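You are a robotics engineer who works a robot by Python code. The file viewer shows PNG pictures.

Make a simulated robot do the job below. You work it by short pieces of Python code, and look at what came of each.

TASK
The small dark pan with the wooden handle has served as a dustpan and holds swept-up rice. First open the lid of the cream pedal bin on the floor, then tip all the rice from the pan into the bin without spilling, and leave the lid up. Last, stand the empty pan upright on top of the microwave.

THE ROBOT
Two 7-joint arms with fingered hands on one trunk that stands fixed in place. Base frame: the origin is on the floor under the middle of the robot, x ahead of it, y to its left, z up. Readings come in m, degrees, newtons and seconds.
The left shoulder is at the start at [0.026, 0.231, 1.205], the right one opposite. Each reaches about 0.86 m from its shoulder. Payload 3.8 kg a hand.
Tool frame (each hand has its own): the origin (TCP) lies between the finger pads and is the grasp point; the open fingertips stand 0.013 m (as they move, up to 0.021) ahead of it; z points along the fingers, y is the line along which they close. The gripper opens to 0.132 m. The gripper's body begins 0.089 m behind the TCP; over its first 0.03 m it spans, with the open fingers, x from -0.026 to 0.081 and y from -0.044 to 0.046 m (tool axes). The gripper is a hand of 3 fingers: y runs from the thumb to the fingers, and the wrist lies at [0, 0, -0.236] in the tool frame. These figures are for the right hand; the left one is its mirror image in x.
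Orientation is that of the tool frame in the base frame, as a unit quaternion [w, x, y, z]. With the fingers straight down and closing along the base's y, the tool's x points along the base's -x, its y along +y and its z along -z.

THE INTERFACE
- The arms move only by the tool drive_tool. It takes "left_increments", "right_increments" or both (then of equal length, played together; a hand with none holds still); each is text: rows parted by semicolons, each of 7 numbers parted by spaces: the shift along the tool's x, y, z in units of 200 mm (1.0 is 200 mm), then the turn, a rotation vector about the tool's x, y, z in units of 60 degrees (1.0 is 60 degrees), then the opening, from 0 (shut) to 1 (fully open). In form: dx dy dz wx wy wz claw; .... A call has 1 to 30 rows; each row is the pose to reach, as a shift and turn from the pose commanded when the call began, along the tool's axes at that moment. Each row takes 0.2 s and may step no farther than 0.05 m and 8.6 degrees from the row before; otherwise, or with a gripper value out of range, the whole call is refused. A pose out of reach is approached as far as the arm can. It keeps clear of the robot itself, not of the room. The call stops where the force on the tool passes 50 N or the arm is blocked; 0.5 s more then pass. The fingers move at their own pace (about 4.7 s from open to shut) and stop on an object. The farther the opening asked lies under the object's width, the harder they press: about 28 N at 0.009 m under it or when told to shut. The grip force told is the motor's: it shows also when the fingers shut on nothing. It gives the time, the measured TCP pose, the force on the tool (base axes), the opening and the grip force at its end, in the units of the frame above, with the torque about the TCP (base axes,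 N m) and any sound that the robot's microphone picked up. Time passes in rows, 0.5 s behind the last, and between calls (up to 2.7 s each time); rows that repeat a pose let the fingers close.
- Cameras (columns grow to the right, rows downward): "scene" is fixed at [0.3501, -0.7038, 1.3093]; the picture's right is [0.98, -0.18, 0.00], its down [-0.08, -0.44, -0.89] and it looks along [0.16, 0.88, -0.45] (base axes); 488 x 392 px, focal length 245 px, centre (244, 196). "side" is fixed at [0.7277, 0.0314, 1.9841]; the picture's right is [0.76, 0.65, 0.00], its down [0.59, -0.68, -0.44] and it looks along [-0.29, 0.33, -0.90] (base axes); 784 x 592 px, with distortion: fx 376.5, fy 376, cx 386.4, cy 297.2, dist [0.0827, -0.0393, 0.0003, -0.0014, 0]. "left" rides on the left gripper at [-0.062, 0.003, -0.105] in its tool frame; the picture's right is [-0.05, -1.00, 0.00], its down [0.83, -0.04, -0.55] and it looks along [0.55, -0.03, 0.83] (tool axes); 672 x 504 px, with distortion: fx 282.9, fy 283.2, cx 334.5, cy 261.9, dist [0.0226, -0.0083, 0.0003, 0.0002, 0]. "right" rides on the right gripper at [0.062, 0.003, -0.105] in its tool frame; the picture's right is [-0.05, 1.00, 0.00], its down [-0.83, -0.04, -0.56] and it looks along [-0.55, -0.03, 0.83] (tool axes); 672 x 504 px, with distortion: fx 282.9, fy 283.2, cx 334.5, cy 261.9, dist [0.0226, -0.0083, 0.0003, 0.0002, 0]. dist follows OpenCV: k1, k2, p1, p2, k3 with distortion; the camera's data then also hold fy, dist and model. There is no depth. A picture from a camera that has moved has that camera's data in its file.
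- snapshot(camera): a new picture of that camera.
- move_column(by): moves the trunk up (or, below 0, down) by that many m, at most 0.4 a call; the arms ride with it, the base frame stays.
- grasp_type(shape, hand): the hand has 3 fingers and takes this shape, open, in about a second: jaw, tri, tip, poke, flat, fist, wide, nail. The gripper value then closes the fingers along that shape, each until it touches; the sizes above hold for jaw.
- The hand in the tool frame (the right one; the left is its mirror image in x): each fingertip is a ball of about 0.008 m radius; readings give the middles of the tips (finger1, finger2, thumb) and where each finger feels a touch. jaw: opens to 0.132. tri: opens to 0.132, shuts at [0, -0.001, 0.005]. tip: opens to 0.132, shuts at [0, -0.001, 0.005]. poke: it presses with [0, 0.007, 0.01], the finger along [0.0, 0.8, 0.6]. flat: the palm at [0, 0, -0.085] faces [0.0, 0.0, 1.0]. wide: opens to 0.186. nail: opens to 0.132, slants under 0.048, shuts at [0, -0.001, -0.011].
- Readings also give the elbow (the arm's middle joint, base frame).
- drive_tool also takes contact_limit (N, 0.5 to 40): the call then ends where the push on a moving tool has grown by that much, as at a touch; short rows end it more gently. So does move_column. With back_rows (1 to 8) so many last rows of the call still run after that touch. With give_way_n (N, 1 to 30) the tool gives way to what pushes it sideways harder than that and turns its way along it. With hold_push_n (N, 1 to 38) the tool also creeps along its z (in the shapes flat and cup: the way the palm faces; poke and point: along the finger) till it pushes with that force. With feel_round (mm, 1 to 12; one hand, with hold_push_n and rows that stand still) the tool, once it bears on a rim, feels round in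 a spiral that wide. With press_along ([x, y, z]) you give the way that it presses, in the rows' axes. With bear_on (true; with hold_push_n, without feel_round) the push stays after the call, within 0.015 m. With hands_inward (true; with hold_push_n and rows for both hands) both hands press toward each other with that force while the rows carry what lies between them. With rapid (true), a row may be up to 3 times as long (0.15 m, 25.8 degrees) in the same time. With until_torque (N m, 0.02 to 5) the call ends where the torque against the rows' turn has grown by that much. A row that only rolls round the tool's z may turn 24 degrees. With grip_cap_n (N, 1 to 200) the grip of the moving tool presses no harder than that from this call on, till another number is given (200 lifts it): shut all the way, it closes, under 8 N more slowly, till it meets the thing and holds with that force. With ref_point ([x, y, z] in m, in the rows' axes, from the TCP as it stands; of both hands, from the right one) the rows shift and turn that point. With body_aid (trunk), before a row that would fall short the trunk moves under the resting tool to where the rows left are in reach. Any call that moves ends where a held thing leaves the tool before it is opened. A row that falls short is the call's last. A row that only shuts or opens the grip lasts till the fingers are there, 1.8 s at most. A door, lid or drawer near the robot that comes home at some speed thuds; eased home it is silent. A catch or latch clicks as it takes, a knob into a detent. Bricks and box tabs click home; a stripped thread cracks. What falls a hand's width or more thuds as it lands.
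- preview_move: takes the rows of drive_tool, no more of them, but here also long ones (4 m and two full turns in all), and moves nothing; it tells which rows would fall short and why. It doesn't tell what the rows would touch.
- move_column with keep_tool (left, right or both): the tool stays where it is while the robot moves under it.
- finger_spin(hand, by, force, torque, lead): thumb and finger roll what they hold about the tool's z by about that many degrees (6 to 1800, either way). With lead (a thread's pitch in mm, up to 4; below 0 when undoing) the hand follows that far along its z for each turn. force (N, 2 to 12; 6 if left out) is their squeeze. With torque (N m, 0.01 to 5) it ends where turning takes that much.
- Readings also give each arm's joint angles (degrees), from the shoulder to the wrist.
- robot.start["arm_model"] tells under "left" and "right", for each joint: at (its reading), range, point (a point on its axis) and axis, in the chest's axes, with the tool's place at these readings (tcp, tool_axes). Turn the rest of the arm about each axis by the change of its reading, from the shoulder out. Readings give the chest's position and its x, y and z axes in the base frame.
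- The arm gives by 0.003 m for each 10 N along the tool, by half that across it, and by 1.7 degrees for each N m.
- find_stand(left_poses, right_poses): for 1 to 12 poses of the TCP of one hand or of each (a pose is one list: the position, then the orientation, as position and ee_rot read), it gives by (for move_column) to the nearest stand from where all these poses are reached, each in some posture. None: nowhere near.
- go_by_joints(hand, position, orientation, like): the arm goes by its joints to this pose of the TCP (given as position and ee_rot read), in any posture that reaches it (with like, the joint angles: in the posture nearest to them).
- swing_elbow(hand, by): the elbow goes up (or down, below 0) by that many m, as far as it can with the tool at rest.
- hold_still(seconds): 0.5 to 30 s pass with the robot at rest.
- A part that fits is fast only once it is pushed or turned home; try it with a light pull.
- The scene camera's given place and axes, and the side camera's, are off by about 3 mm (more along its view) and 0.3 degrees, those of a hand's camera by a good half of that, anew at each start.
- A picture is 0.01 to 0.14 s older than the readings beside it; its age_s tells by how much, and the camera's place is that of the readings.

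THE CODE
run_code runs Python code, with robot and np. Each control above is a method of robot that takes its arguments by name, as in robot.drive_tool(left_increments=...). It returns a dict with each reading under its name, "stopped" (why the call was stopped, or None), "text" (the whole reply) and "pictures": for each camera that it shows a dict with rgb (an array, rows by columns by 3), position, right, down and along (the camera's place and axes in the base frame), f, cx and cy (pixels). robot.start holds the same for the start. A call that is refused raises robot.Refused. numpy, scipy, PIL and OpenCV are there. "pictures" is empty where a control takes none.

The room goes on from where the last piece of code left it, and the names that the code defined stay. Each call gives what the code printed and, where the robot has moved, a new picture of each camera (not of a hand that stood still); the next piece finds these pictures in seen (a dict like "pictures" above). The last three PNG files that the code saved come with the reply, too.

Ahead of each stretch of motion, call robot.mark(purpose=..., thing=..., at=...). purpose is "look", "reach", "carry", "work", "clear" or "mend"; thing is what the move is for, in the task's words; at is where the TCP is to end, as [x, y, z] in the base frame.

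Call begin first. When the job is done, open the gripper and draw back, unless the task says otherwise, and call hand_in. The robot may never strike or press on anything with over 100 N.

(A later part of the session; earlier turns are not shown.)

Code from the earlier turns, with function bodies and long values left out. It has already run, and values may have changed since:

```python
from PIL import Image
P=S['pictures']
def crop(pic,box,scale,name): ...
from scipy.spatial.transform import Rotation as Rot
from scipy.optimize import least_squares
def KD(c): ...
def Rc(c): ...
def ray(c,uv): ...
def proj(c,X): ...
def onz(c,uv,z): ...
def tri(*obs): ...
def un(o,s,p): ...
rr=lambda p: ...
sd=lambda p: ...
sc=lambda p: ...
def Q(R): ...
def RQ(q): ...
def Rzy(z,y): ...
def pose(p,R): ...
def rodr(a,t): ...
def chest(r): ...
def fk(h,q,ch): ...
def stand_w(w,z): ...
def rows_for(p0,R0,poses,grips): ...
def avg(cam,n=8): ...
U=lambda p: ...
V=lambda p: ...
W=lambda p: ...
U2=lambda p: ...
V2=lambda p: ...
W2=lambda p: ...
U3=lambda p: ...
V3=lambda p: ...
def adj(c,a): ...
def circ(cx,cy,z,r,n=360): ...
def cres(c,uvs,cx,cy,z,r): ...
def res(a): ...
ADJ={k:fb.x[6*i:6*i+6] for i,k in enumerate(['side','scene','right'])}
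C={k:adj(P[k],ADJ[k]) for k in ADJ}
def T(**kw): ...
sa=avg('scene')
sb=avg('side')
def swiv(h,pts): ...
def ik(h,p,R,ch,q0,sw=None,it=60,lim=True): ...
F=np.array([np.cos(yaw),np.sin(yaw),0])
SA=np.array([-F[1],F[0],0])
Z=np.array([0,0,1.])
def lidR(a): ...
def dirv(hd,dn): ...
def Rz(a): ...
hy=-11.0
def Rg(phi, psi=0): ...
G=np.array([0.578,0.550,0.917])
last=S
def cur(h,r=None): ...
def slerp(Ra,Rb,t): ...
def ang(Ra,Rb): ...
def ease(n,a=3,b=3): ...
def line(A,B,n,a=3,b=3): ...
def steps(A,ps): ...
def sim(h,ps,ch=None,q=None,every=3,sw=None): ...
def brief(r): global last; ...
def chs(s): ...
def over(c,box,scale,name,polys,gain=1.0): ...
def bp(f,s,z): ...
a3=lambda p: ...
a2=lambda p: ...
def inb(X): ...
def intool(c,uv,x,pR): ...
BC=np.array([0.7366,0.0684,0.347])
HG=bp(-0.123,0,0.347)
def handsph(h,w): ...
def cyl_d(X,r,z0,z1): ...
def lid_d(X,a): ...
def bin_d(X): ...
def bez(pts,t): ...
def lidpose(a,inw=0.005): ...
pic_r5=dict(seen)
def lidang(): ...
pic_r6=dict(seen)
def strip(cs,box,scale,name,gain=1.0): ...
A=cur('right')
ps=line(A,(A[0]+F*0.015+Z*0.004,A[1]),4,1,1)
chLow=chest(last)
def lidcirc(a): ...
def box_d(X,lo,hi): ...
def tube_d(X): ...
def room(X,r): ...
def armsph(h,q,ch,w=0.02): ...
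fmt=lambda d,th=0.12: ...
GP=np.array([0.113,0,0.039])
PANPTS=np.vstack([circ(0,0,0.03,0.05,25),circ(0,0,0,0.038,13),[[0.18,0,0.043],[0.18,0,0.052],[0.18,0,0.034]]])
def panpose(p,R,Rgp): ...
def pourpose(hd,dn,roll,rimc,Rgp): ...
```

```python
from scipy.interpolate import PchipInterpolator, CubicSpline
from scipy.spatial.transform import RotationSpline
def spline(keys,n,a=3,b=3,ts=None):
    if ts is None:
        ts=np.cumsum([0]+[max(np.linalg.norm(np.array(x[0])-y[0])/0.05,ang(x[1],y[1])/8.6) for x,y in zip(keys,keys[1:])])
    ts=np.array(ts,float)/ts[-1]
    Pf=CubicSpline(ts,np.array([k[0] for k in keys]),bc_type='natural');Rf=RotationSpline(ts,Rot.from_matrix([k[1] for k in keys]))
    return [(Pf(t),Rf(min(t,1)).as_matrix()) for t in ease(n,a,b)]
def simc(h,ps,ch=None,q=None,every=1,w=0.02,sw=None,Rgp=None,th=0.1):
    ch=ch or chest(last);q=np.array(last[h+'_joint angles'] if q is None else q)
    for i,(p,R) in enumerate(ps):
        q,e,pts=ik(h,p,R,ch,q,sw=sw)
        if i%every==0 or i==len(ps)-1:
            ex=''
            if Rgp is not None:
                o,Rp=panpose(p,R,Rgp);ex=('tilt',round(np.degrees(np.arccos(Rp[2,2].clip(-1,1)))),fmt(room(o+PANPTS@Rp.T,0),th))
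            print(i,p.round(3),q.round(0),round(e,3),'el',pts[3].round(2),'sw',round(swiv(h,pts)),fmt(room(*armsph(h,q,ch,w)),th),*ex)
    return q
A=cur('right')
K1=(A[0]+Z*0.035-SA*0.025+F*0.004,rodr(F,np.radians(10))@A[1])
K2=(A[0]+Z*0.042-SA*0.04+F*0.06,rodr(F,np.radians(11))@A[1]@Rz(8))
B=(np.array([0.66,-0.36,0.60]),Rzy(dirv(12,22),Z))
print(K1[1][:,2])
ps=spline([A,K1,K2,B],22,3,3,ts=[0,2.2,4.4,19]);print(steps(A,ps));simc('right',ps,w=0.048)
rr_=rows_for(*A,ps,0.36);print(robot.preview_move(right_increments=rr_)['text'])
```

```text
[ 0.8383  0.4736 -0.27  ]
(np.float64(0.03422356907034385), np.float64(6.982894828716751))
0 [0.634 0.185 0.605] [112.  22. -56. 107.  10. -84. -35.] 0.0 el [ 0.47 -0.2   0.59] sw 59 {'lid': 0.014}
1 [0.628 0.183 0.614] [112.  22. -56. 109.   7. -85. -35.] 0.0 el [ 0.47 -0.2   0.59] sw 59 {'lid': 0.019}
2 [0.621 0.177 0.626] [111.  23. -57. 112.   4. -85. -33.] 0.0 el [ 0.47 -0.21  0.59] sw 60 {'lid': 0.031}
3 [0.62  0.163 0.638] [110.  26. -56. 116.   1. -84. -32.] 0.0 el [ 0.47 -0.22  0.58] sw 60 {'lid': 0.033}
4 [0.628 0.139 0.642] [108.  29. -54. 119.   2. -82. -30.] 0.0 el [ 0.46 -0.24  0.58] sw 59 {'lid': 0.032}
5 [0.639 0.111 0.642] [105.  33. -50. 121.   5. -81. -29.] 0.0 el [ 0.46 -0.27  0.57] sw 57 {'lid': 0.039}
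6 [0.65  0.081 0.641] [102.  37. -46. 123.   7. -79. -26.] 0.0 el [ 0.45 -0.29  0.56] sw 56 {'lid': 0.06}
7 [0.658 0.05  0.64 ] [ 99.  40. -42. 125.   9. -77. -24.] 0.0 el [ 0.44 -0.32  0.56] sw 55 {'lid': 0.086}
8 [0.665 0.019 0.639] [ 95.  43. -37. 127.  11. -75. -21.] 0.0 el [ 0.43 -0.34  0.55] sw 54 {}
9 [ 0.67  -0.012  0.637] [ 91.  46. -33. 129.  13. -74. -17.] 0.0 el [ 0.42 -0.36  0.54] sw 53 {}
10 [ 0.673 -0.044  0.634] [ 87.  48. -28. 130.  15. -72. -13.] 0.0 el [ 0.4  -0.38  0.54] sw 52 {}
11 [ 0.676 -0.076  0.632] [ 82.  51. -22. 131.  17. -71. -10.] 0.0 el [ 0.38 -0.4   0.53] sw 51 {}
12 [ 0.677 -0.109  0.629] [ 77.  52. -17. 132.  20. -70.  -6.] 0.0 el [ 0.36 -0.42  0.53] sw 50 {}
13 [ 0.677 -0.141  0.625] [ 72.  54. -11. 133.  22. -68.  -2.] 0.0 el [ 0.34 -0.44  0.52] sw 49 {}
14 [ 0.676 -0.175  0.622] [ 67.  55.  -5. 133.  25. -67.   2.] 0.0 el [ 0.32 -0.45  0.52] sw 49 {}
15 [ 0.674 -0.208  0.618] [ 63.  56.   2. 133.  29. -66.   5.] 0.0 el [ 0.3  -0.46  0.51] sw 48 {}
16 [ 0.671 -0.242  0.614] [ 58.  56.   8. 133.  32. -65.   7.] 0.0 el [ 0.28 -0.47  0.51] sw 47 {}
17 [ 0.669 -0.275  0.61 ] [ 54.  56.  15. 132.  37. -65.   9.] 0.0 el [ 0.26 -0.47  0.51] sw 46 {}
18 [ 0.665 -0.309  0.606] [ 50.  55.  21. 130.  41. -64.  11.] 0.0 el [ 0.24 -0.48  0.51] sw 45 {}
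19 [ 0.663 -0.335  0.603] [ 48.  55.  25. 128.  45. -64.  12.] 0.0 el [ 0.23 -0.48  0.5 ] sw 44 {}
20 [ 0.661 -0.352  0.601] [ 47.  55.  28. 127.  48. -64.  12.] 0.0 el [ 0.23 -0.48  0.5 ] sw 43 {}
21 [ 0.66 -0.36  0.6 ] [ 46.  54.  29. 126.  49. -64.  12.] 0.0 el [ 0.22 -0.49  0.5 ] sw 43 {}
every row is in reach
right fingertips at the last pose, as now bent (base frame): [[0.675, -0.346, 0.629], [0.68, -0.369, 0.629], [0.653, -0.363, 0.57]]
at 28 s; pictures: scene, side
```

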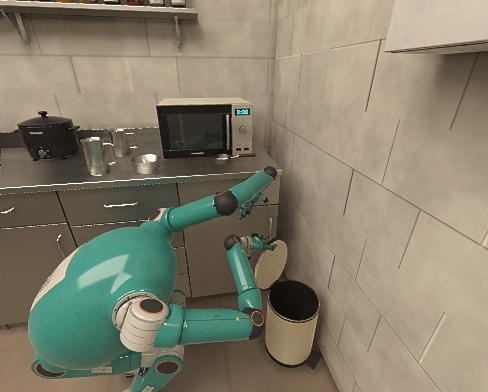

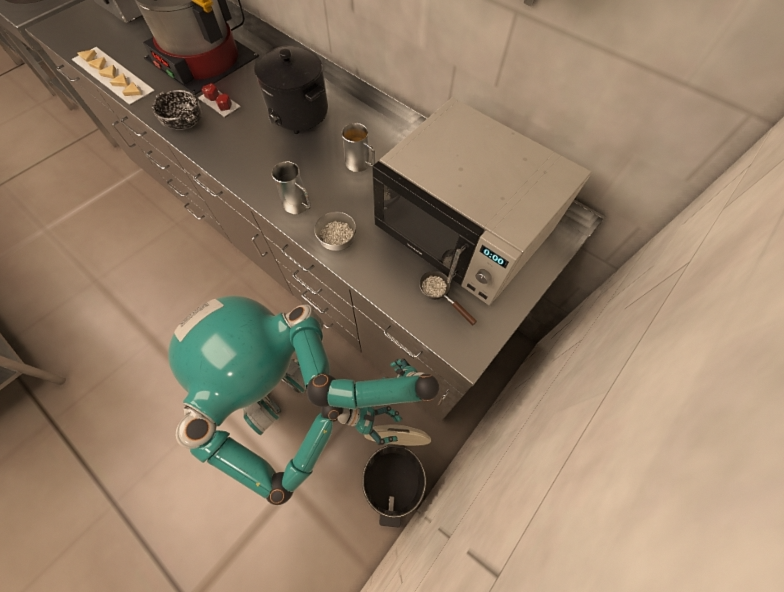

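```python
K1=(K1[0]+Z*0.006,K1[1]);K2=(K2[0]+Z*0.006,K2[1])
ps=spline([A,K1,K2,B],22,3,3,ts=[0,2.2,4.4,19])
robot.mark(purpose='clear',thing='lid of the cream pedal bin',at=B[0].tolist())
brief(robot.drive_tool(right_increments=rows_for(*A,ps,0.36)))
print('bowl',T(side=(334.5,229),scene=(145,157)),'jug',T(side=(286,172),scene=(93,139)))
for s in [0,-0.045,-0.1]:
  for phi,psi in [(55,0),(60,0),(60,12)]:
    for sw in [-40,-20,0,20]:
        R=Rz(hy)@Rg(phi,psi)
        q,e,pts=ik('left',G,R,chs(s),[55,10,20,70,130,85,-120],sw=sw);print(s,phi,psi,R[:,2].round(2),sw,q.round(0),round(e,3),pts[3].round(2),fmt(room(*armsph('left',q,chs(s),0.04))), (room(*[v[24:] for v in armsph('left',q,chs(s),0.04)])['counter']).round(3))
```

```text
stopped: None t 32.6
left [0.5171, 0.2948, 0.7118] z [-0.58  0.01 -0.82] F [-0.7, 1.0, 0.6] T [0.02, 0.01, -0.05] w 0.0424 0.0 q [169.6, 4.7, 112.3, 79.9, 35.7, 115.1, -143.4] el [0.4285, 0.0971, 0.8777]
right [0.6626, -0.3616, 0.6007] z [ 0.91  0.19 -0.37] F [0.1, 0.4, 0.3] T [-0.04, 0.01, 0.01] w 0.0471 0.0 q [48.0, 52.4, 30.3, 125.9, 48.7, -66.5, 9.8] el [0.2322, -0.4749, 0.4938]
right joints allow a turn about the tool's z of [300.0, -250.0]
trunk travel left (down, up) [-0.027, 0.455]
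chest position [0.1268, -0.0013, 0.7279]
chest axes [[0.6746, 0.0, -0.7382], [0.0, 1.0, 0.0], [0.7382, 0.0, 0.6746]]
bowl (array([0.0944, 0.4996, 0.9455]), [0.0029, 0.0029]) jug (array([-0.1222,  0.5168,  1.0383]), [0.0007, 0.0007])
0 55 0 [ 0.16  0.8  -0.57] -40 [  66.   -2.   60.   73.  103.   64. -136.] 0.0 [0.3  0.2  0.99] {'counter': 0.005, 'mw': 0.049} 0.129
0 55 0 [ 0.16  0.8  -0.57] -20 [  58.    6.   41.   73.  117.   76. -131.] 0.0 [0.28 0.24 0.96] {'counter': 0.005, 'mw': 0.049} 0.104
0 55 0 [ 0.16  0.8  -0.57] 0 [  52.   16.   24.   73.  132.   86. -124.] 0.0 [0.27 0.29 0.95] {'counter': 0.005, 'mw': 0.049, 'items': 0.112} 0.069
0 55 0 [ 0.16  0.8  -0.57] 20 [  49.   27.    7.   72.  147.   94. -115.] 0.0 [0.26 0.35 0.96] {'counter': 0.005, 'mw': 0.049, 'items': 0.072} 0.043
0 60 0 [ 0.17  0.85 -0.5 ] -40 [  65.   -3.   59.   73.   98.   60. -131.] 0.0 [0.29 0.19 0.98] {'counter': 0.004, 'mw': 0.05} 0.12
0 60 0 [ 0.17  0.85 -0.5 ] -20 [  56.    4.   40.   73.  112.   72. -128.] 0.0 [0.27 0.24 0.96] {'counter': 0.004, 'mw': 0.05} 0.101
0 60 0 [ 0.17  0.85 -0.5 ] 0 [  50.   14.   23.   72.  127.   83. -122.] 0.0 [0.26 0.29 0.95] {'counter': 0.004, 'mw': 0.05, 'items': 0.113} 0.067
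0 60 0 [ 0.17  0.85 -0.5 ] 20 [  48.   25.    6.   72.  142.   92. -113.] 0.0 [0.25 0.34 0.96] {'counter': 0.004, 'mw': 0.05, 'items': 0.072} 0.039
0 60 12 [ 0.37  0.79 -0.49] -40 [  60.   -7.   60.   86.  116.   52. -147.] 0.0 [0.27 0.18 0.96] {'counter': 0.004, 'mw': 0.046} 0.11
0 60 12 [ 0.37  0.79 -0.49] -20 [  50.    2.   41.   86.  125.   64. -139.] 0.0 [0.25 0.23 0.93] {'counter': 0.004, 'mw': 0.046} 0.088
0 60 12 [ 0.37  0.79 -0.49] 0 [  43.   13.   24.   85.  136.   75. -129.] 0.0 [0.23 0.29 0.92] {'counter': 0.004, 'mw': 0.046, 'items': 0.098} 0.048
0 60 12 [ 0.37  0.79 -0.49] 20 [  39.   25.    9.   85.  148.   84. -117.] 0.0 [0.21 0.35 0.93] {'counter': 0.004, 'mw': 0.046, 'items': 0.042} 0.01
-0.045 55 0 [ 0.16  0.8  -0.57] -40 [  73.   -1.   59.   81.  104.   68. -144.] 0.0 [0.32 0.19 0.95] {'counter': 0.005, 'mw': 0.049} 0.121
-0.045 55 0 [ 0.16  0.8  -0.57] -20 [  63.    7.   41.   81.  118.   81. -139.] 0.0 [0.3  0.24 0.92] {'counter': 0.005, 'mw': 0.049} 0.09
-0.045 55 0 [ 0.16  0.8  -0.57] 0 [  57.   17.   25.   80.  132.   92. -131.] 0.0 [0.28 0.3  0.91] {'counter': 0.005, 'mw': 0.049, 'items': 0.108} 0.048
-0.045 55 0 [ 0.16  0.8  -0.57] 20 [  54.   29.    9.   80.  148.  100. -121.] 0.0 [0.27 0.36 0.92] {'counter': 0.005, 'mw': 0.049, 'items': 0.068} 0.005
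-0.045 60 0 [ 0.17  0.85 -0.5 ] -40 [  71.   -3.   59.   81.  100.   64. -140.] 0.0 [0.31 0.18 0.94] {'counter': 0.004, 'mw': 0.05} 0.114
-0.045 60 0 [ 0.17  0.85 -0.5 ] -20 [  62.    5.   40.   81.  114.   77. -136.] 0.0 [0.29 0.23 0.91] {'counter': 0.004, 'mw': 0.05} 0.089
-0.045 60 0 [ 0.17  0.85 -0.5 ] 0 [  55.   16.   24.   81.  127.   88. -129.] 0.0 [0.28 0.29 0.9 ] {'counter': 0.004, 'mw': 0.05, 'items': 0.11} 0.048
-0.045 60 0 [ 0.17  0.85 -0.5 ] 20 [  52.   28.    8.   80.  143.   98. -119.] 0.0 [0.27 0.35 0.91] {'counter': 0.003, 'mw': 0.05, 'items': 0.07} 0.003
-0.045 60 12 [ 0.37  0.79 -0.49] -40 [  67.   -6.   60.   94.  118.   57. -155.] 0.0 [0.29 0.17 0.92] {'counter': 0.004, 'mw': 0.046} 0.103
-0.045 60 12 [ 0.37  0.79 -0.49] -20 [  56.    3.   41.   93.  127.   70. -146.] 0.0 [0.27 0.23 0.89] {'counter': 0.004, 'mw': 0.046} 0.076
-0.045 60 12 [ 0.37  0.79 -0.49] 0 [  49.   15.   26.   93.  138.   81. -135.] 0.0 [0.25 0.3  0.88] {'counter': 0.004, 'mw': 0.046, 'items': 0.099} 0.033
-0.045 60 12 [ 0.37  0.79 -0.49] 20 [  44.   28.   12.   92.  150.   90. -123.] 0.0 [0.23 0.36 0.89] {'counter': -0.02, 'mw': 0.046, 'items': 0.045} -0.02
-0.1 55 0 [ 0.16  0.8  -0.57] -40 [  82.    0.   58.   88.  105.   73. -152.] 0.0 [0.35 0.18 0.91] {'counter': 0.005, 'mw': 0.049} 0.111
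-0.1 55 0 [ 0.16  0.8  -0.57] -20 [  72.    9.   41.   87.  117.   86. -147.] 0.0 [0.33 0.24 0.88] {'counter': 0.005, 'mw': 0.049} 0.076
-0.1 55 0 [ 0.16  0.8  -0.57] 0 [  65.   20.   26.   87.  132.   98. -139.] 0.0 [0.31 0.3  0.87] {'counter': 0.005, 'mw': 0.049, 'items': 0.108} 0.03
-0.1 55 0 [ 0.16  0.8  -0.57] 20 [  61.   33.   11.   87.  148.  107. -127.] 0.0 [0.3  0.37 0.88] {'counter': -0.024, 'mw': 0.049, 'items': 0.071} -0.024
-0.1 60 0 [ 0.17  0.85 -0.5 ] -40 [  80.   -2.   58.   89.  102.   68. -149.] 0.0 [0.34 0.17 0.9 ] {'counter': 0.004, 'mw': 0.05} 0.107
-0.1 60 0 [ 0.17  0.85 -0.5 ] -20 [  70.    7.   41.   88.  114.   82. -145.] 0.0 [0.32 0.23 0.87] {'counter': 0.004, 'mw': 0.05} 0.078
-0.1 60 0 [ 0.17  0.85 -0.5 ] 0 [  63.   19.   25.   88.  128.   94. -137.] 0.0 [0.3  0.29 0.86] {'counter': 0.004, 'mw': 0.05, 'items': 0.11} 0.034
-0.1 60 0 [ 0.17  0.85 -0.5 ] 20 [  59.   31.   11.   88.  143.  104. -127.] 0.0 [0.29 0.36 0.87] {'counter': -0.018, 'mw': 0.05, 'items': 0.073} -0.018
-0.1 60 12 [ 0.37  0.79 -0.49] -40 [  76.   -4.   59.  100.  119.   64. -163.] 0.0 [0.32 0.17 0.88] {'counter': 0.004, 'mw': 0.046} 0.096
-0.1 60 12 [ 0.37  0.79 -0.49] -20 [  65.    6.   42.  100.  128.   77. -154.] 0.0 [0.3  0.23 0.85] {'counter': 0.004, 'mw': 0.046} 0.065
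-0.1 60 12 [ 0.37  0.79 -0.49] 0 [  57.   18.   27.   99.  139.   89. -143.] 0.0 [0.28 0.3  0.83] {'counter': 0.004, 'mw': 0.046, 'items': 0.103} 0.021
-0.1 60 12 [ 0.37  0.79 -0.49] 20 [  52.   32.   14.   99.  152.   98. -130.] 0.0 [0.26 0.37 0.85] {'counter': -0.032, 'mw': 0.046, 'items': 0.052} -0.032
at 33 s; pictures: scene, right, side
```

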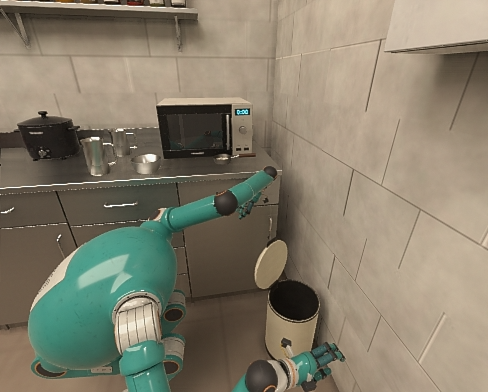

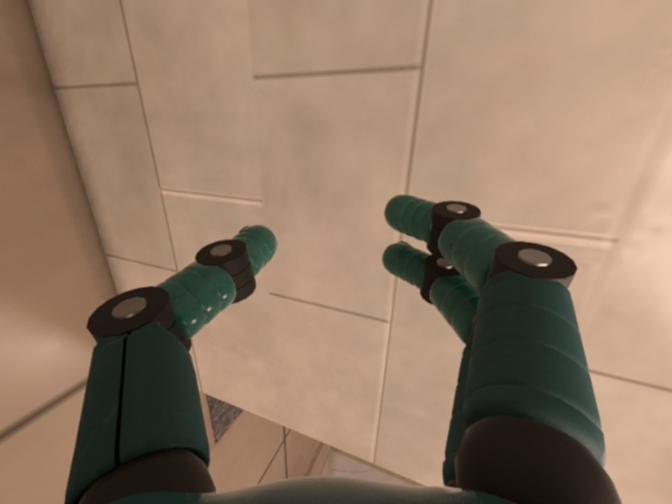

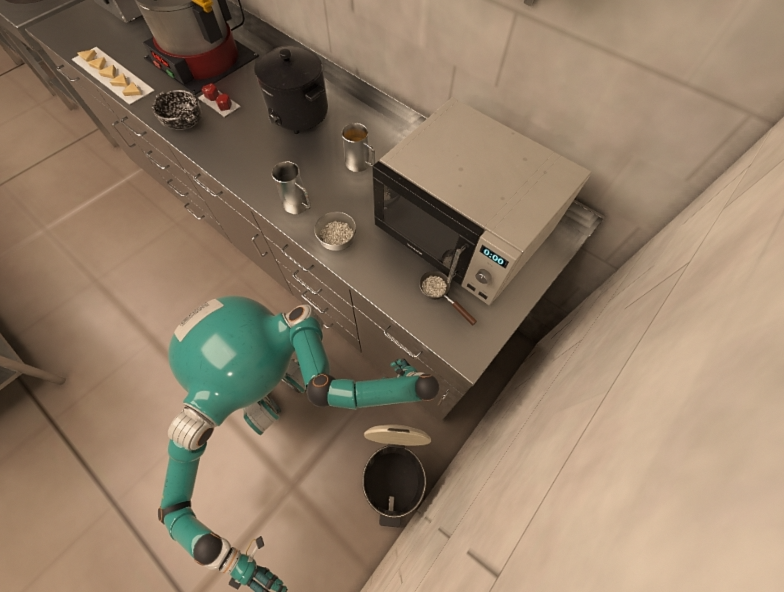

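```python
pic_open=dict(seen)
robot.mark(purpose='reach',thing='small dark pan with the wooden handle',at=G.tolist())
brief(robot.move_column(by=0.4))
```

```text
stopped: None t 38.1
left [0.4751, 0.2947, 1.2175] z [-0.37  0.   -0.93] F [-0.4, -0.3, -0.4] T [0.02, 0.01, 0.01] w 0.0424 0.1 q [159.5, 22.5, 146.3, 54.6, 22.1, 115.0, -116.6] el [0.2858, 0.1879, 1.3823]
right [0.6604, -0.362, 0.999] z [ 0.91  0.19 -0.37] F [0.5, 0.1, -0.4] T [-0.01, -0.01, 0.01] w 0.0471 0.0 q [39.4, 54.0, 4.9, 104.8, 47.1, -53.0, 10.6] el [0.1919, -0.4819, 0.9526]
trunk travel left (down, up) [-0.427, 0.055]
chest position [0.0237, -0.0009, 1.1298]
chest axes [[0.9404, 0.0, -0.3402], [0.0, 1.0, 0.0001], [0.3402, 0.0, 0.9404]]
the left hand was carried 0.042 m aside
at 38 s; pictures: scene, right, left, side
```

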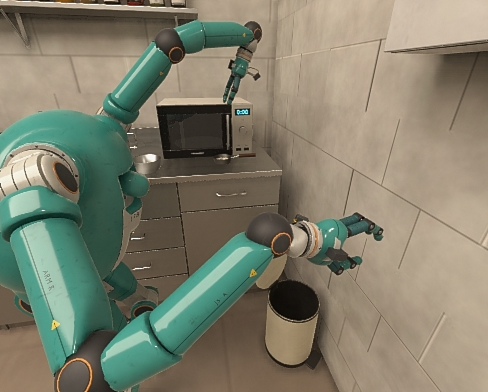

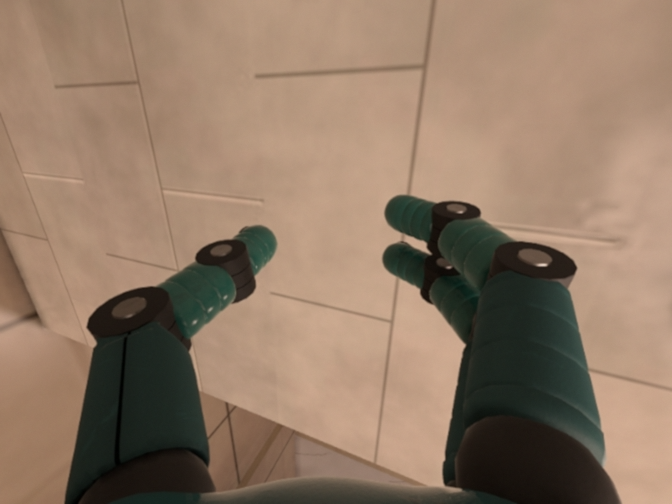

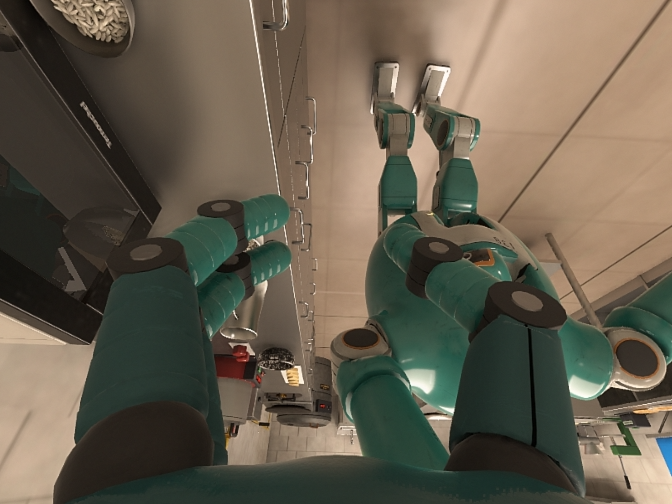

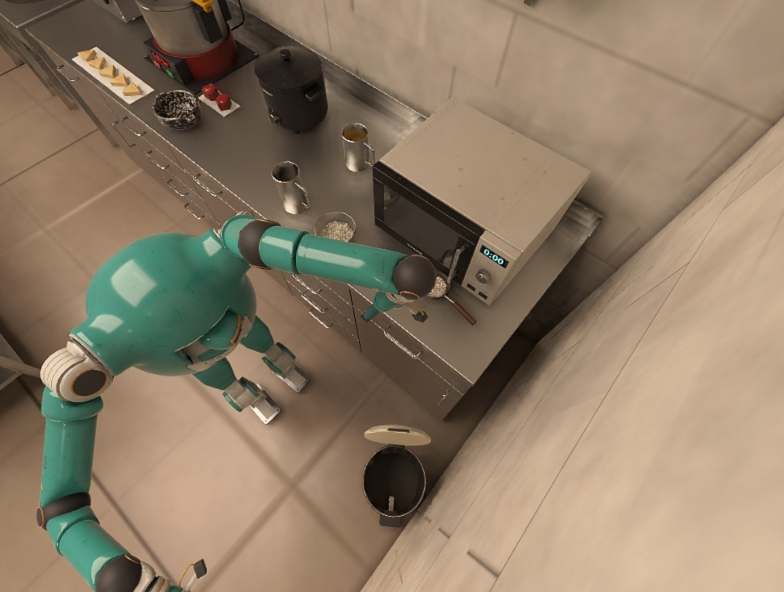

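```python
def chs(s):
    k=[0,.043,.28,.445];x=np.interp(-s,k,[-0.003,0.0237,0.0789,0.1269]);pt=np.radians(np.interp(-s,k,[11.07,19.9,39,47.6]))
    return np.array([x,-0.001,1.1725+s]),rodr([0,1,0],pt)
chHi=chest(last);q0=np.array(last['left_joint angles'])
Rgr=Rz(hy)@Rg(58)
pre=G-0.085*Rgr[:,2]+Z*0.02
q1,e,pts=ik('left',pre,Rgr,chHi,[55,10,20,70,130,85,-120],sw=-20);print(pre,q1,e)
pa=fk('left',q0,chHi)[0]
for t in np.linspace(0,1,11):
    q=q0+(q1-q0)*t;p,R,pts,_=fk('left',q,chHi);u=(pre-pa)/np.linalg.norm(pre-pa)
    print(round(t,1),p.round(3),round(np.linalg.norm(np.cross(p-pa,u)),3),R[:,2].round(2),pts[3].round(2),pts[5].round(2),fmt(room(*armsph('left',q,chHi,0.042))))
ps=line(cur('left'),(pre,Rgr),18);simc('left',ps,every=2,w=0.042)
print(robot.preview_move(left_increments=rows_for(*cur('left'),ps,0.32))['text'])
```

```text
[0.5642 0.4792 0.982 ] [  68.685     0.2016   34.6633   94.686   109.6971   89.2943 -144.6967] 2.7706809914538616e-06
0.0 [0.476 0.295 1.218] 0.0 [-0.37  0.01 -0.93] [0.29 0.19 1.38] [0.56 0.29 1.44] {}
0.1 [0.48  0.332 1.16 ] 0.017 [-0.41 -0.03 -0.91] [0.32 0.19 1.35] [0.58 0.34 1.37] {}
0.2 [0.478 0.371 1.11 ] 0.036 [-0.43 -0.03 -0.9 ] [0.35 0.19 1.3 ] [0.58 0.38 1.32] {}
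0.3 [0.472 0.412 1.072] 0.057 [-0.42  0.02 -0.91] [0.37 0.19 1.26] [0.57 0.41 1.29] {'mw': 0.108}
0.4 [0.466 0.451 1.044] 0.078 [-0.4   0.11 -0.91] [0.38 0.19 1.21] [0.56 0.43 1.26] {'mw': 0.076}
0.5 [0.463 0.487 1.027] 0.095 [-0.37  0.24 -0.9 ] [0.39 0.19 1.16] [0.55 0.43 1.24] {'mw': 0.052}
0.6 [0.466 0.515 1.019] 0.105 [-0.33  0.4  -0.86] [0.39 0.19 1.11] [0.54 0.42 1.22] {'counter': 0.114, 'mw': 0.034}
0.7 [0.479 0.532 1.016] 0.104 [-0.26  0.56 -0.79] [0.38 0.19 1.06] [0.54 0.4  1.2 ] {'counter': 0.108, 'mw': 0.019}
0.8 [0.502 0.534 1.012] 0.088 [-0.16  0.7  -0.7 ] [0.36 0.19 1.01] [0.54 0.37 1.18] {'counter': 0.102, 'mw': 0.016}
0.9 [0.532 0.517 1.003] 0.053 [-0.02  0.8  -0.6 ] [0.34 0.19 0.96] [0.54 0.33 1.15] {'counter': 0.091, 'mw': 0.038}
1.0 [0.564 0.479 0.982] 0.0 [ 0.16  0.83 -0.53] [0.31 0.19 0.92] [0.53 0.28 1.11] {'counter': 0.069, 'mw': 0.085}
0 [0.477 0.298 1.214] [ 160.   22.  146.   56.   22.  113. -117.] 0.0 el [0.29 0.19 1.38] sw -143 {}
2 [0.484 0.313 1.194] [ 160.   20.  145.   60.   20.  106. -119.] 0.0 el [0.29 0.17 1.38] sw -141 {}
4 [0.496 0.338 1.163] [ 159.   16.  144.   68.   18.   94. -121.] 0.0 el [0.29 0.15 1.38] sw -138 {}
6 [0.508 0.362 1.131] [ 158.   12.  144.   75.   17.   81. -122.] 0.0 el [0.29 0.13 1.36] sw -135 {}
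8 [0.52  0.387 1.1  ] [ 156.    8.  143.   81.   16.   68. -121.] 0.0 el [0.3  0.12 1.35] sw -132 {}
10 [0.532 0.412 1.068] [ 152.    5.  143.   87.   16.   55. -120.] 0.0 el [0.31 0.1  1.33] sw -129 {}
12 [0.543 0.436 1.037] [ 147.    1.  142.   91.   16.   43. -117.] 0.0 el [0.32 0.09 1.3 ] sw -125 {}
14 [0.555 0.461 1.006] [ 140.   -3.  139.   94.   16.   31. -113.] 0.0 el [0.33 0.08 1.25] sw -120 {'counter': 0.094, 'mw': 0.097}
16 [0.563 0.476 0.986] [ 135.   -5.  137.   95.   17.   25. -109.] 0.0 el [0.34 0.07 1.22] sw -116 {'counter': 0.073, 'mw': 0.087}
17 [0.564 0.479 0.982] [ 134.   -6.  136.   95.   17.   24. -108.] 0.0 el [0.34 0.07 1.21] sw -115 {'counter': 0.069, 'mw': 0.085}
every row is in reach
left fingertips at the last pose, as now bent (base frame): [[0.579, 0.498, 1.006], [0.555, 0.502, 1.006], [0.561, 0.468, 0.956]]
at 38 s; pictures: scene, side
```

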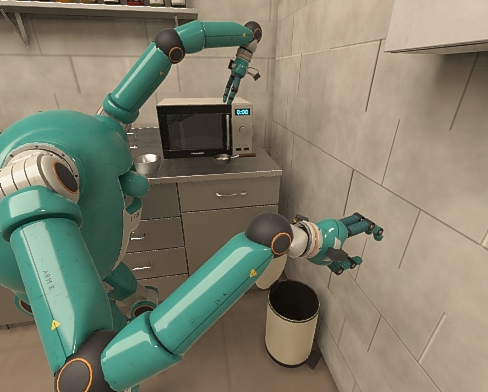

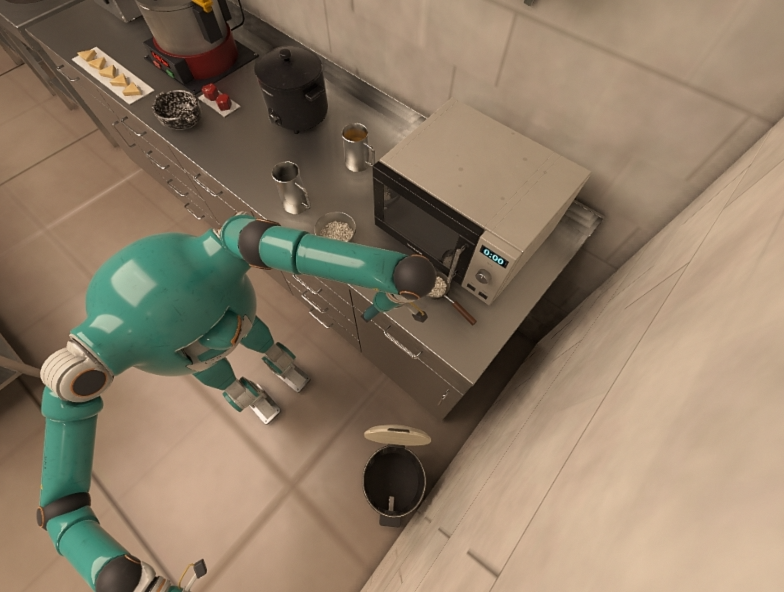

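```python
from scipy.optimize import minimize
def lip_of(p,R,Rgp):
    o,Rp=panpose(p,R,Rgp);X=o+circ(0,0,0.03,0.05,73)@Rp.T;return X[X[:,2].argmin()],np.degrees(np.arccos(Rp[2,2].clip(-1,1)))
def lippose(hd,dn,roll,lip,Rgp):
    R=Rzy(dirv(hd,dn),Z)@Rz(-roll);l,t=lip_of(np.zeros(3),R,Rgp);return np.array(lip)-l,R
def allclear(p,R,Rgp,q,ch,sw):
    q,e,pts=ik('left',p,R,ch,q,sw=sw,it=15);o,Rp=panpose(p,R,Rgp)
    a=room(*armsph('left',q,ch));b=room(o+PANPTS@Rp.T,0)
    return q,e,a,b
for phi in [52,58,64]:
  Rgp=Rg(phi)
  for tilt in [120,132]:
    def cost(v,show=False):
        hd,dn,f,s,z=v*[10,10,.02,.02,.02]
        c=(np.cos(np.radians(tilt))-np.cos(np.radians(phi))*np.sin(np.radians(dn)))/(np.sin(np.radians(phi))*np.cos(np.radians(dn)))
        if c<-1:return 1-c
        roll=np.degrees(np.arccos(c));p,R=lippose(hd,dn,roll,bp(f,s,0.347+z),Rgp)
        q,e,a,b=allclear(p,R,Rgp,[80,0,-15,82,115,90,20],chLow,0)
        m=min(a['lid'],a['bin'],b['lid'],b['bin'],a['wall'],b['wall'])
        if show: print(phi,tilt,'hd,dn,roll',np.round([hd,dn,roll]),'lip',np.round([f,s,z],3),q.round(0),round(e,3),fmt(a),fmt(b))
        return -m+2*e+0.002*max(0,q[5]-100)+max(0,np.hypot(f,s)-0.045)+max(0,z-0.01)
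    r=minimize(cost,[4.5,0.5,2,0,0],method='Nelder-Mead',options=dict(maxfev=250,initial_simplex=np.array([4.5,0.5,2,0,0])+np.vstack([np.zeros(5),np.eye(5)*0.7])));cost(r.x,True)
Rgp=Rg(58)
for nm,(p,R) in [('start',pourpose(0,32,0,bp(0,-0.02,0.42),Rgp)),('end',lippose(45,5,138,bp(0.04,0,0.355),Rgp))]:
    q=np.array([80,0,-15,82,115,90,-140 if nm=='start' else 20.])
    for sw in range(20,-181,-20):
        q,e,pts=ik('left',p,R,chLow,q,sw=sw,lim=False);print(nm,sw,q.round(0),round(e,3),pts[3].round(2))
```

```text
52 120 hd,dn,roll [ 57. -12. 119.] lip [0.026 0.028 0.009] [ 89. -11. -15.  45.  78. 100.  30.] 0.0 {'lid': 0.062, 'bin': 0.085, 'counter': 0.072} {'lid': 0.075, 'bin': 0.062, 'wall': 0.094}
52 132 hd,dn,roll [ 54. -17. 131.] lip [0.041 0.019 0.01 ] [ 83. -10. -20.  47.  74. 100.  45.] 0.0 {'lid': 0.049, 'bin': 0.055, 'counter': 0.072} {'lid': 0.052, 'bin': 0.049, 'wall': 0.099}
58 120 hd,dn,roll [ 55. -18. 115.] lip [0.03  0.022 0.01 ] [ 90. -11. -15.  41.  73. 100.  29.] 0.0 {'lid': 0.065, 'bin': 0.077, 'counter': 0.072} {'lid': 0.085, 'bin': 0.065, 'wall': 0.096}
58 132 hd,dn,roll [ 53. -19. 128.] lip [0.044 0.012 0.01 ] [ 83. -10. -20.  46.  72. 100.  43.] 0.0 {'lid': 0.049, 'bin': 0.056, 'counter': 0.072} {'lid': 0.055, 'bin': 0.049, 'wall': 0.103}
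64 120 hd,dn,roll [ 54. -11. 118.] lip [0.04  0.021 0.006] [ 87. -10. -16.  51.  79.  96.  28.] 0.0 {'lid': 0.061, 'bin': 0.085, 'counter': 0.072} {'lid': 0.073, 'bin': 0.058, 'wall': 0.09}
64 132 hd,dn,roll [ 55. -15. 130.] lip [0.047 0.013 0.01 ] [ 83. -10. -19.  49.  75. 100.  43.] 0.0 {'lid': 0.049, 'bin': 0.059, 'counter': 0.072} {'lid': 0.051, 'bin': 0.049, 'wall': 0.1}
start 20 [  83.    7.  -31.   89.  155.   78. -130.] 0.0 [0.35 0.17 0.45]
start 0 [  77.   -6.  -18.   89.  145.   71. -143.] 0.0 [0.31 0.12 0.44]
start -20 [  74.  -19.   -5.   88.  136.   61. -156.] 0.0 [0.27 0.07 0.45]
start -40 [  75.  -32.   11.   89.  129.   51. -167.] 0.0 [0.24 0.01 0.48]
start -60 [  83.  -45.   32.   89.  124.   39. -180.] 0.0 [ 0.22 -0.03  0.53]
start -80 [ 107.  -54.   70.   90.  124.   27. -195.] 0.0 [ 0.22 -0.06  0.6 ]
start -100 [ 144.  -52.  121.   90.  140.   14. -225.] 0.0 [ 0.24 -0.08  0.67]
start -120 [ 164.  -42.  153.   89.  197.   11. -297.] 0.0 [ 0.28 -0.08  0.73]
start -140 [ 169.  -29.  173.   88.  230.   19. -345.] 0.0 [ 0.32 -0.05  0.78]
start -160 [ 169.  -16.  188.   89.  235.   31. -366.] 0.0 [ 0.37 -0.02  0.81]
start -180 [ 166.   -3.  201.   89.  233.   43. -380.] 0.0 [0.41 0.03 0.82]
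end 20 [ 78.   6. -36.  83. 111. 102.  34.] 0.0 [0.33 0.17 0.44]
end 0 [ 72.  -5. -22.  82.  96.  89.  31.] 0.0 [0.28 0.13 0.43]
end -20 [ 69. -17.  -8.  82.  81.  75.  31.] 0.0 [0.25 0.08 0.44]
end -40 [ 69. -30.   7.  82.  65.  62.  36.] 0.0 [0.22 0.03 0.47]
end -60 [ 74. -42.  27.  82.  45.  51.  45.] 0.0 [ 0.21 -0.01  0.51]
end -80 [ 92. -52.  59.  83.  19.  43.  61.] 0.0 [ 0.21 -0.05  0.56]
end -100 [126. -53. 107.  84. -10.  42.  83.] 0.0 [ 0.24 -0.07  0.63]
end -120 [150. -45. 145.  83. -37.  48. 101.] 0.0 [ 0.27 -0.07  0.68]
end -140 [158. -34. 168.  82. -59.  58. 113.] 0.0 [ 0.32 -0.06  0.72]
end -160 [159. -21. 184.  82. -76.  71. 118.] 0.0 [ 0.37 -0.03  0.75]
end -180 [156.  -9. 198.  82. -91.  84. 120.] 0.0 [0.41 0.01 0.76]
at 38 s; pictures: none, as the robot has not moved
```

```python
PHI=55
Rgr=Rz(hy)@Rg(PHI)
pre=G-0.16*Rgr[:,2]+np.array([0.015,0,0.0])
q1,e,pts=ik('left',pre,Rgr,chHi,[55,10,20,70,130,85,-120],sw=-14);print(pre,q1,e)
mm=1
for t in np.linspace(0,1,11):
    q=q0+(q1-q0)*t;p,R,pts,_=fk('left',q,chHi);d=room(*armsph('left',q,chHi,0.042));mm=min(mm,min(d.values()))
    print(round(t,1),p.round(3),pts[3].round(2),pts[5].round(2),fmt(d))
if mm>0.05:
    robot.mark(purpose='reach',thing='small dark pan with the wooden handle',at=G.tolist())
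    brief(robot.go_by_joints(hand='left',position=pre.tolist(),orientation=Q(Rgr),like=q1.tolist()))
```

```text
[0.568  0.4213 1.0088] [  71.6076    0.7653   26.0545   94.1058  109.9279  101.239  -143.3605] 9.50389899134515e-06
0.0 [0.476 0.295 1.218] [0.29 0.19 1.38] [0.56 0.29 1.44] {}
0.1 [0.476 0.332 1.166] [0.32 0.19 1.35] [0.58 0.34 1.38] {}
0.2 [0.471 0.37  1.124] [0.35 0.19 1.31] [0.57 0.38 1.34] {}
0.3 [0.465 0.407 1.092] [0.37 0.19 1.26] [0.57 0.41 1.31] {'mw': 0.114}
0.4 [0.46  0.441 1.071] [0.38 0.19 1.22] [0.56 0.42 1.29] {'mw': 0.087}
0.5 [0.459 0.47  1.059] [0.39 0.19 1.17] [0.55 0.42 1.27] {'mw': 0.068}
0.6 [0.466 0.491 1.054] [0.39 0.19 1.12] [0.54 0.41 1.26] {'mw': 0.055}
0.7 [0.482 0.5   1.052] [0.38 0.19 1.07] [0.54 0.38 1.24] {'mw': 0.048}
0.8 [0.507 0.492 1.047] [0.37 0.19 1.03] [0.54 0.33 1.22] {'mw': 0.056}
0.9 [0.538 0.467 1.035] [0.35 0.19 0.98] [0.54 0.29 1.19] {'mw': 0.087}
1.0 [0.568 0.421 1.009] [0.32 0.18 0.94] [0.53 0.23 1.14] {'counter': 0.096}
at 38 s; pictures: none, as the robot has not moved
```

```python
robot.mark(purpose='reach',thing='small dark pan with the wooden handle',at=G.tolist())
brief(robot.go_by_joints(hand='left',position=pre.tolist(),orientation=Q(Rgr),like=q1.tolist()))
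```

```text
stopped: None t 40.6
left [0.5684, 0.4221, 1.0082] z [ 0.16  0.8  -0.57] F [0.4, 0.2, -0.1] T [-0.04, -0.03, -0.02] w 0.0424 0.1 q [135.4, -14.3, 129.7, 94.6, 32.8, 35.1, -120.4] el [0.3145, 0.0336, 1.2086]
right [0.6602, -0.3609, 1.0013] z [ 0.91  0.19 -0.38] F [-0.5, -0.5, 0.3] T [0.0, 0.01, -0.04] w 0.0471 0.0 q [39.6, 54.1, 4.9, 104.7, 47.2, -53.3, 10.7] el [0.1924, -0.4787, 0.9512]
trunk travel left (down, up) [-0.427, 0.055]
chest position [0.0234, -0.0008, 1.1301]
chest axes [[0.9407, 0.0, -0.3392], [0.0, 1.0, 0.0], [0.3392, 0.0, 0.9407]]
at 41 s; pictures: scene, left, side
```

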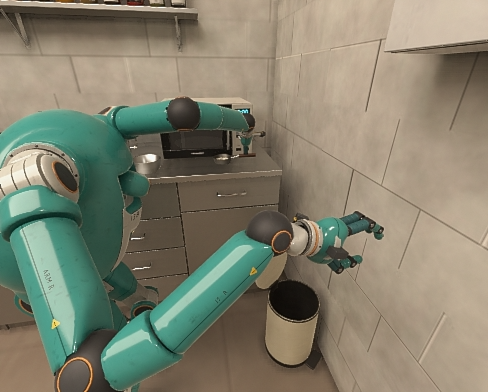

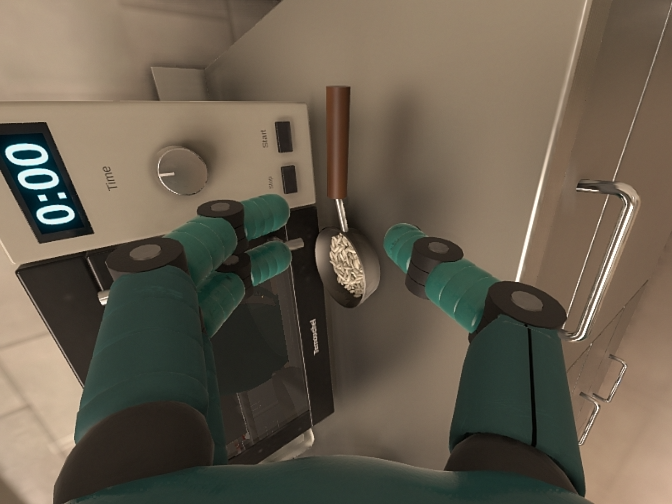

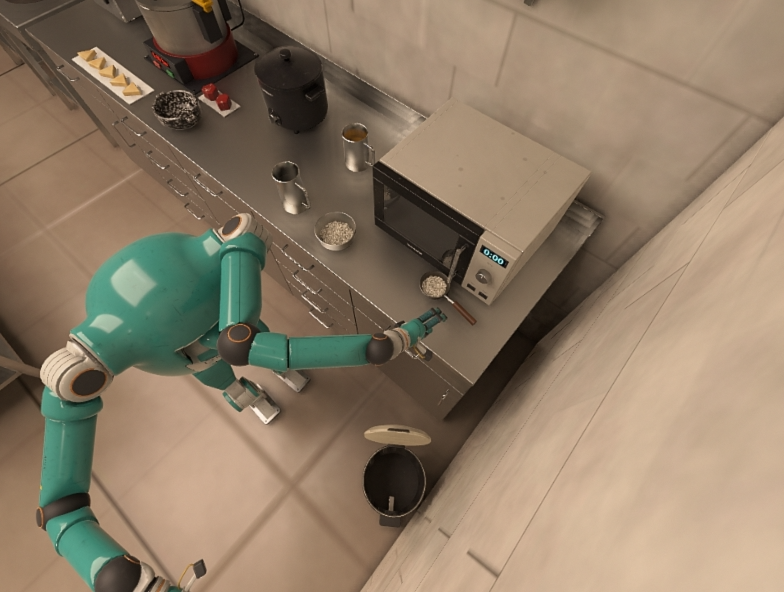

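```python
print(last['text'])
pic_l1=dict(seen);stl1=last;chHi=chest(last)
def ony(c,uv,y):
    o,d=ray(c,uv);return o+d*(y-o[1])/d[1]
for uv in [(148,185),(130,150),(133,225),(100,270),(60,112)]:
    X=ony(C['scene'],uv,0);print(uv,X,chHi[1].T@(X-chHi[0]))
for uv in [(256,300),(240,265),(200,368),(160,375)]: print(uv,onz(C['side'],uv,0.95))
q=np.array(last['left_joint angles']);p,R=cur('left')
for sw in range(-110,31,10):
    q,e,pts=ik('left',p,R,chHi,q,sw=sw,lim=False);print(sw,q.round(0),pts[3].round(3),fmt(room(*[v[24:] for v in armsph('left',q,chHi,0.04)])))
crop(seen['left'],(280,70,400,320),5,'a.png')
```

```text
time_s: 40.6
left_position: [0.5684, 0.4221, 1.0082]
left_ee_rot: [0.045, 0.086, 0.883, 0.459]
left_ft_force: [0.4, 0.2, -0.1]
left_ft_torque: [-0.04, -0.03, -0.02]
left_grip_width: 0.0424
left_finger_force: 0.1
left_shape: jaw
left_fingertips: [[-0.0126, 0.0292, 0.0054], [0.0124, 0.0283, 0.005], [0.0004, -0.0312, 0.0038]]
left_joint angles: [135.4, -14.3, 129.7, 94.6, 32.8, 35.1, -120.4]
left_elbow: [0.3145, 0.0336, 1.2086]
right_position: [0.6602, -0.3609, 1.0013]
right_ee_rot: [0.352, 0.522, 0.644, 0.434]
right_ft_force: [-0.5, -0.5, 0.3]
right_ft_torque: [0.0, 0.01, -0.04]
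right_grip_width: 0.0471
right_finger_force: 0.0
right_shape: jaw
right_fingertips: [[0.0118, 0.0325, 0.0047], [-0.0125, 0.0318, 0.0055], [0.0006, -0.0321, 0.004]]
right_joint angles: [39.6, 54.1, 4.9, 104.7, 47.2, -53.3, 10.7]
right_elbow: [0.1924, -0.4787, 0.9512]
trunk travel left (down, up): [-0.427, 0.055]
chest position: [0.0234, -0.0008, 1.1301]
chest axes: [[0.9407, 0.0, -0.3392], [0.0, 1.0, 0.0], [0.3392, 0.0, 0.9407]]
(148, 185) [0.1932 0.     1.0116] [ 0.2     0.0008 -0.0539]
(130, 150) [0.1634 0.     1.1192] [0.1355 0.0008 0.0372]
(133, 225) [0.1262 0.     0.8781] [ 0.1822  0.0008 -0.2022]
(100, 270) [-0.0099  0.      0.7132] [ 0.1101  0.0008 -0.4035]
(60, 112) [0.0201 0.     1.2218] [-0.0342  0.0008  0.0852]
(256, 300) [0.1068 0.1546 0.95  ]
(240, 265) [-0.0244  0.203   0.95  ]
(200, 368) [ 0.1528 -0.0791  0.95  ]
(160, 375) [ 0.0885 -0.1585  0.95  ]
-110 [ 137.  -13.  133.   95.   28.   34. -117.] [0.317 0.037 1.218] {}
-100 [ 131.  -17.  122.   95.   43.   38. -128.] [0.316 0.028 1.182] {}
-90 [ 123.  -20.  111.   95.   55.   44. -136.] [0.316 0.024 1.145] {}
-80 [ 115.  -22.   98.   95.   65.   51. -141.] [0.316 0.028 1.107] {}
-70 [ 106.  -22.   85.   95.   73.   58. -144.] [0.316 0.037 1.071] {}
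-60 [  97.  -21.   72.   95.   80.   66. -147.] [0.317 0.053 1.037] {}
-50 [  90.  -18.   60.   95.   87.   74. -147.] [0.317 0.075 1.006] {}
-40 [  83.  -14.   50.   95.   93.   82. -147.] [0.318 0.101 0.98 ] {}
-30 [  78.   -9.   40.   94.  100.   89. -147.] [0.319 0.131 0.959] {}
-20 [  73.   -3.   31.   94.  106.   97. -145.] [0.32  0.164 0.944] {}
-10 [  70.    3.   23.   94.  113.  104. -142.] [0.32  0.199 0.934] {}
0 [  68.   10.   15.   94.  121.  111. -139.] [0.321 0.235 0.931] {'counter': 0.115}
10 [  67.   17.    8.   94.  129.  117. -134.] [0.321 0.271 0.934] {'counter': 0.082}
20 [  66.   24.    1.   94.  139.  122. -128.] [0.321 0.305 0.944] {'counter': 0.057, 'items': 0.12}
30 [  67.   31.   -6.   94.  149.  127. -120.] [0.321 0.338 0.959] {'counter': 0.045, 'items': 0.105}
at 41 s; pictures: a.png
```

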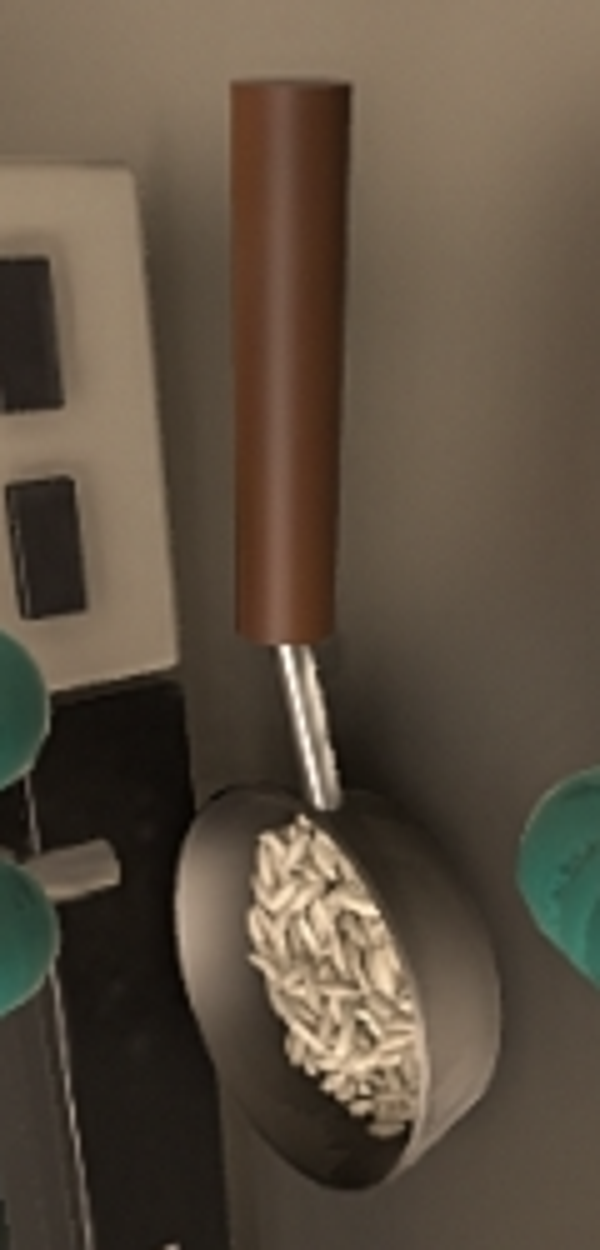

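```python
cl=pic_l1['left'];L=lambda p:un((280,70),5,p)
print('btn check',proj(cl,[[0.5664,0.627,0.9297],[0.6113,0.627,0.9298]]),L((47,548)),L((20,333)))
w0=tri((C['side'],U2((432,502))),(C['scene'],V2((492,257))),(C['right'],W2((286,622))),(cl,L((286,633))),(cl,L((286,633))))
w1=tri((C['side'],U2((598,667))),(C['scene'],V2((657,249))),(cl,L((292,83))),(cl,L((292,83))))
print(w0,w1);d=w1[0]-w0[0];print(np.linalg.norm(d),np.degrees(np.arctan2(d[1],d[0])),np.degrees(np.arcsin(d[2]/np.linalg.norm(d))))
o,d1=ray(cl,L((236,560)));o,d2=ray(cl,L((337,560)));print('dia',np.linalg.norm(d1-d2)*np.linalg.norm(w0[0]+0.15*d-o))
rimL=[L(p) for p in [(176,900),(195,825),(240,787),(290,795),(350,850),(400,940),(425,1040),(410,1150),(355,1190),(290,1160),(230,1080),(190,980)]]
rimS=[U2(p) for p in [(157,350),(280,250),(398,365),(290,464),(195,432),(190,280),(365,280)]]
rimL0=[un((100,0),6,p) for p in [(165,15),(230,125),(320,200),(430,228),(520,185),(567,60)]]
rimR=[W2(p) for p in [(688,240),(640,350),(540,440),(400,487),(620,152)]]
f=least_squares(lambda a:cres(cl,rimL,*a)+cres(C['side'],rimS,*a)+cres(P['left'],rimL0,*a)+cres(C['right'],rimR,*a),[0.467,0.572,0.908,0.05]);print(f.x,f.fun.round(1));rim=f.x
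botL=[L(p) for p in [(500,1010),(485,930),(445,860),(490,1075)]]
f=least_squares(lambda a:cres(cl,botL,rim[0],rim[1],*a),[0.878,0.04]);print(f.x,f.fun.round(1))
print('mw handle end',tri((cl,L((116,862))),(C['side'],U3((396,810))),(C['scene'],V3((529,418)))))
print('counter edge',[ony(cl,uv,0.3963) for uv in [(587,3),(550,160),(522,270)]])
```

```text
btn check [[288.4767 181.1357]
 [282.8237 137.0447]] (288.9, 179.1) (283.5, 136.1)
(array([0.557 , 0.5542, 0.9155]), [0.0007, 0.0001, 0.0006, 0.0002, 0.0002]) (array([0.6448, 0.5375, 0.9203]), [0.0007, 0.0008, 0.0001, 0.0001])
0.0894802752370255 -10.805012249868318 3.0687913352628464
dia 0.01885140931922115
[0.4688 0.574  0.9059 0.0497] [ 1.1  0.2  0.1  0.2 -0.4 -0.7 -1.2 -2.5 -1.9 -1.2 -0.8 -0.2  0.1 -0.5 -0.9  0.2  0.5 -0.3 -0.2 -0.4  0.1  0.2  1.1  2.5  3.4  0.2  0.3  0.4 -0.2
 -0.2]
[0.878  0.0398] [ 0.1  0.2 -0.3  0.1]
mw handle end (array([0.5051, 0.5909, 0.9394]), [0.0013, 0.0016, 0.0027])
counter edge [array([0.6572, 0.3963, 0.8863]), array([0.5922, 0.3963, 0.885 ]), array([0.5269, 0.3963, 0.8865])]
at 41 s; pictures: none, as the robot has not moved
```

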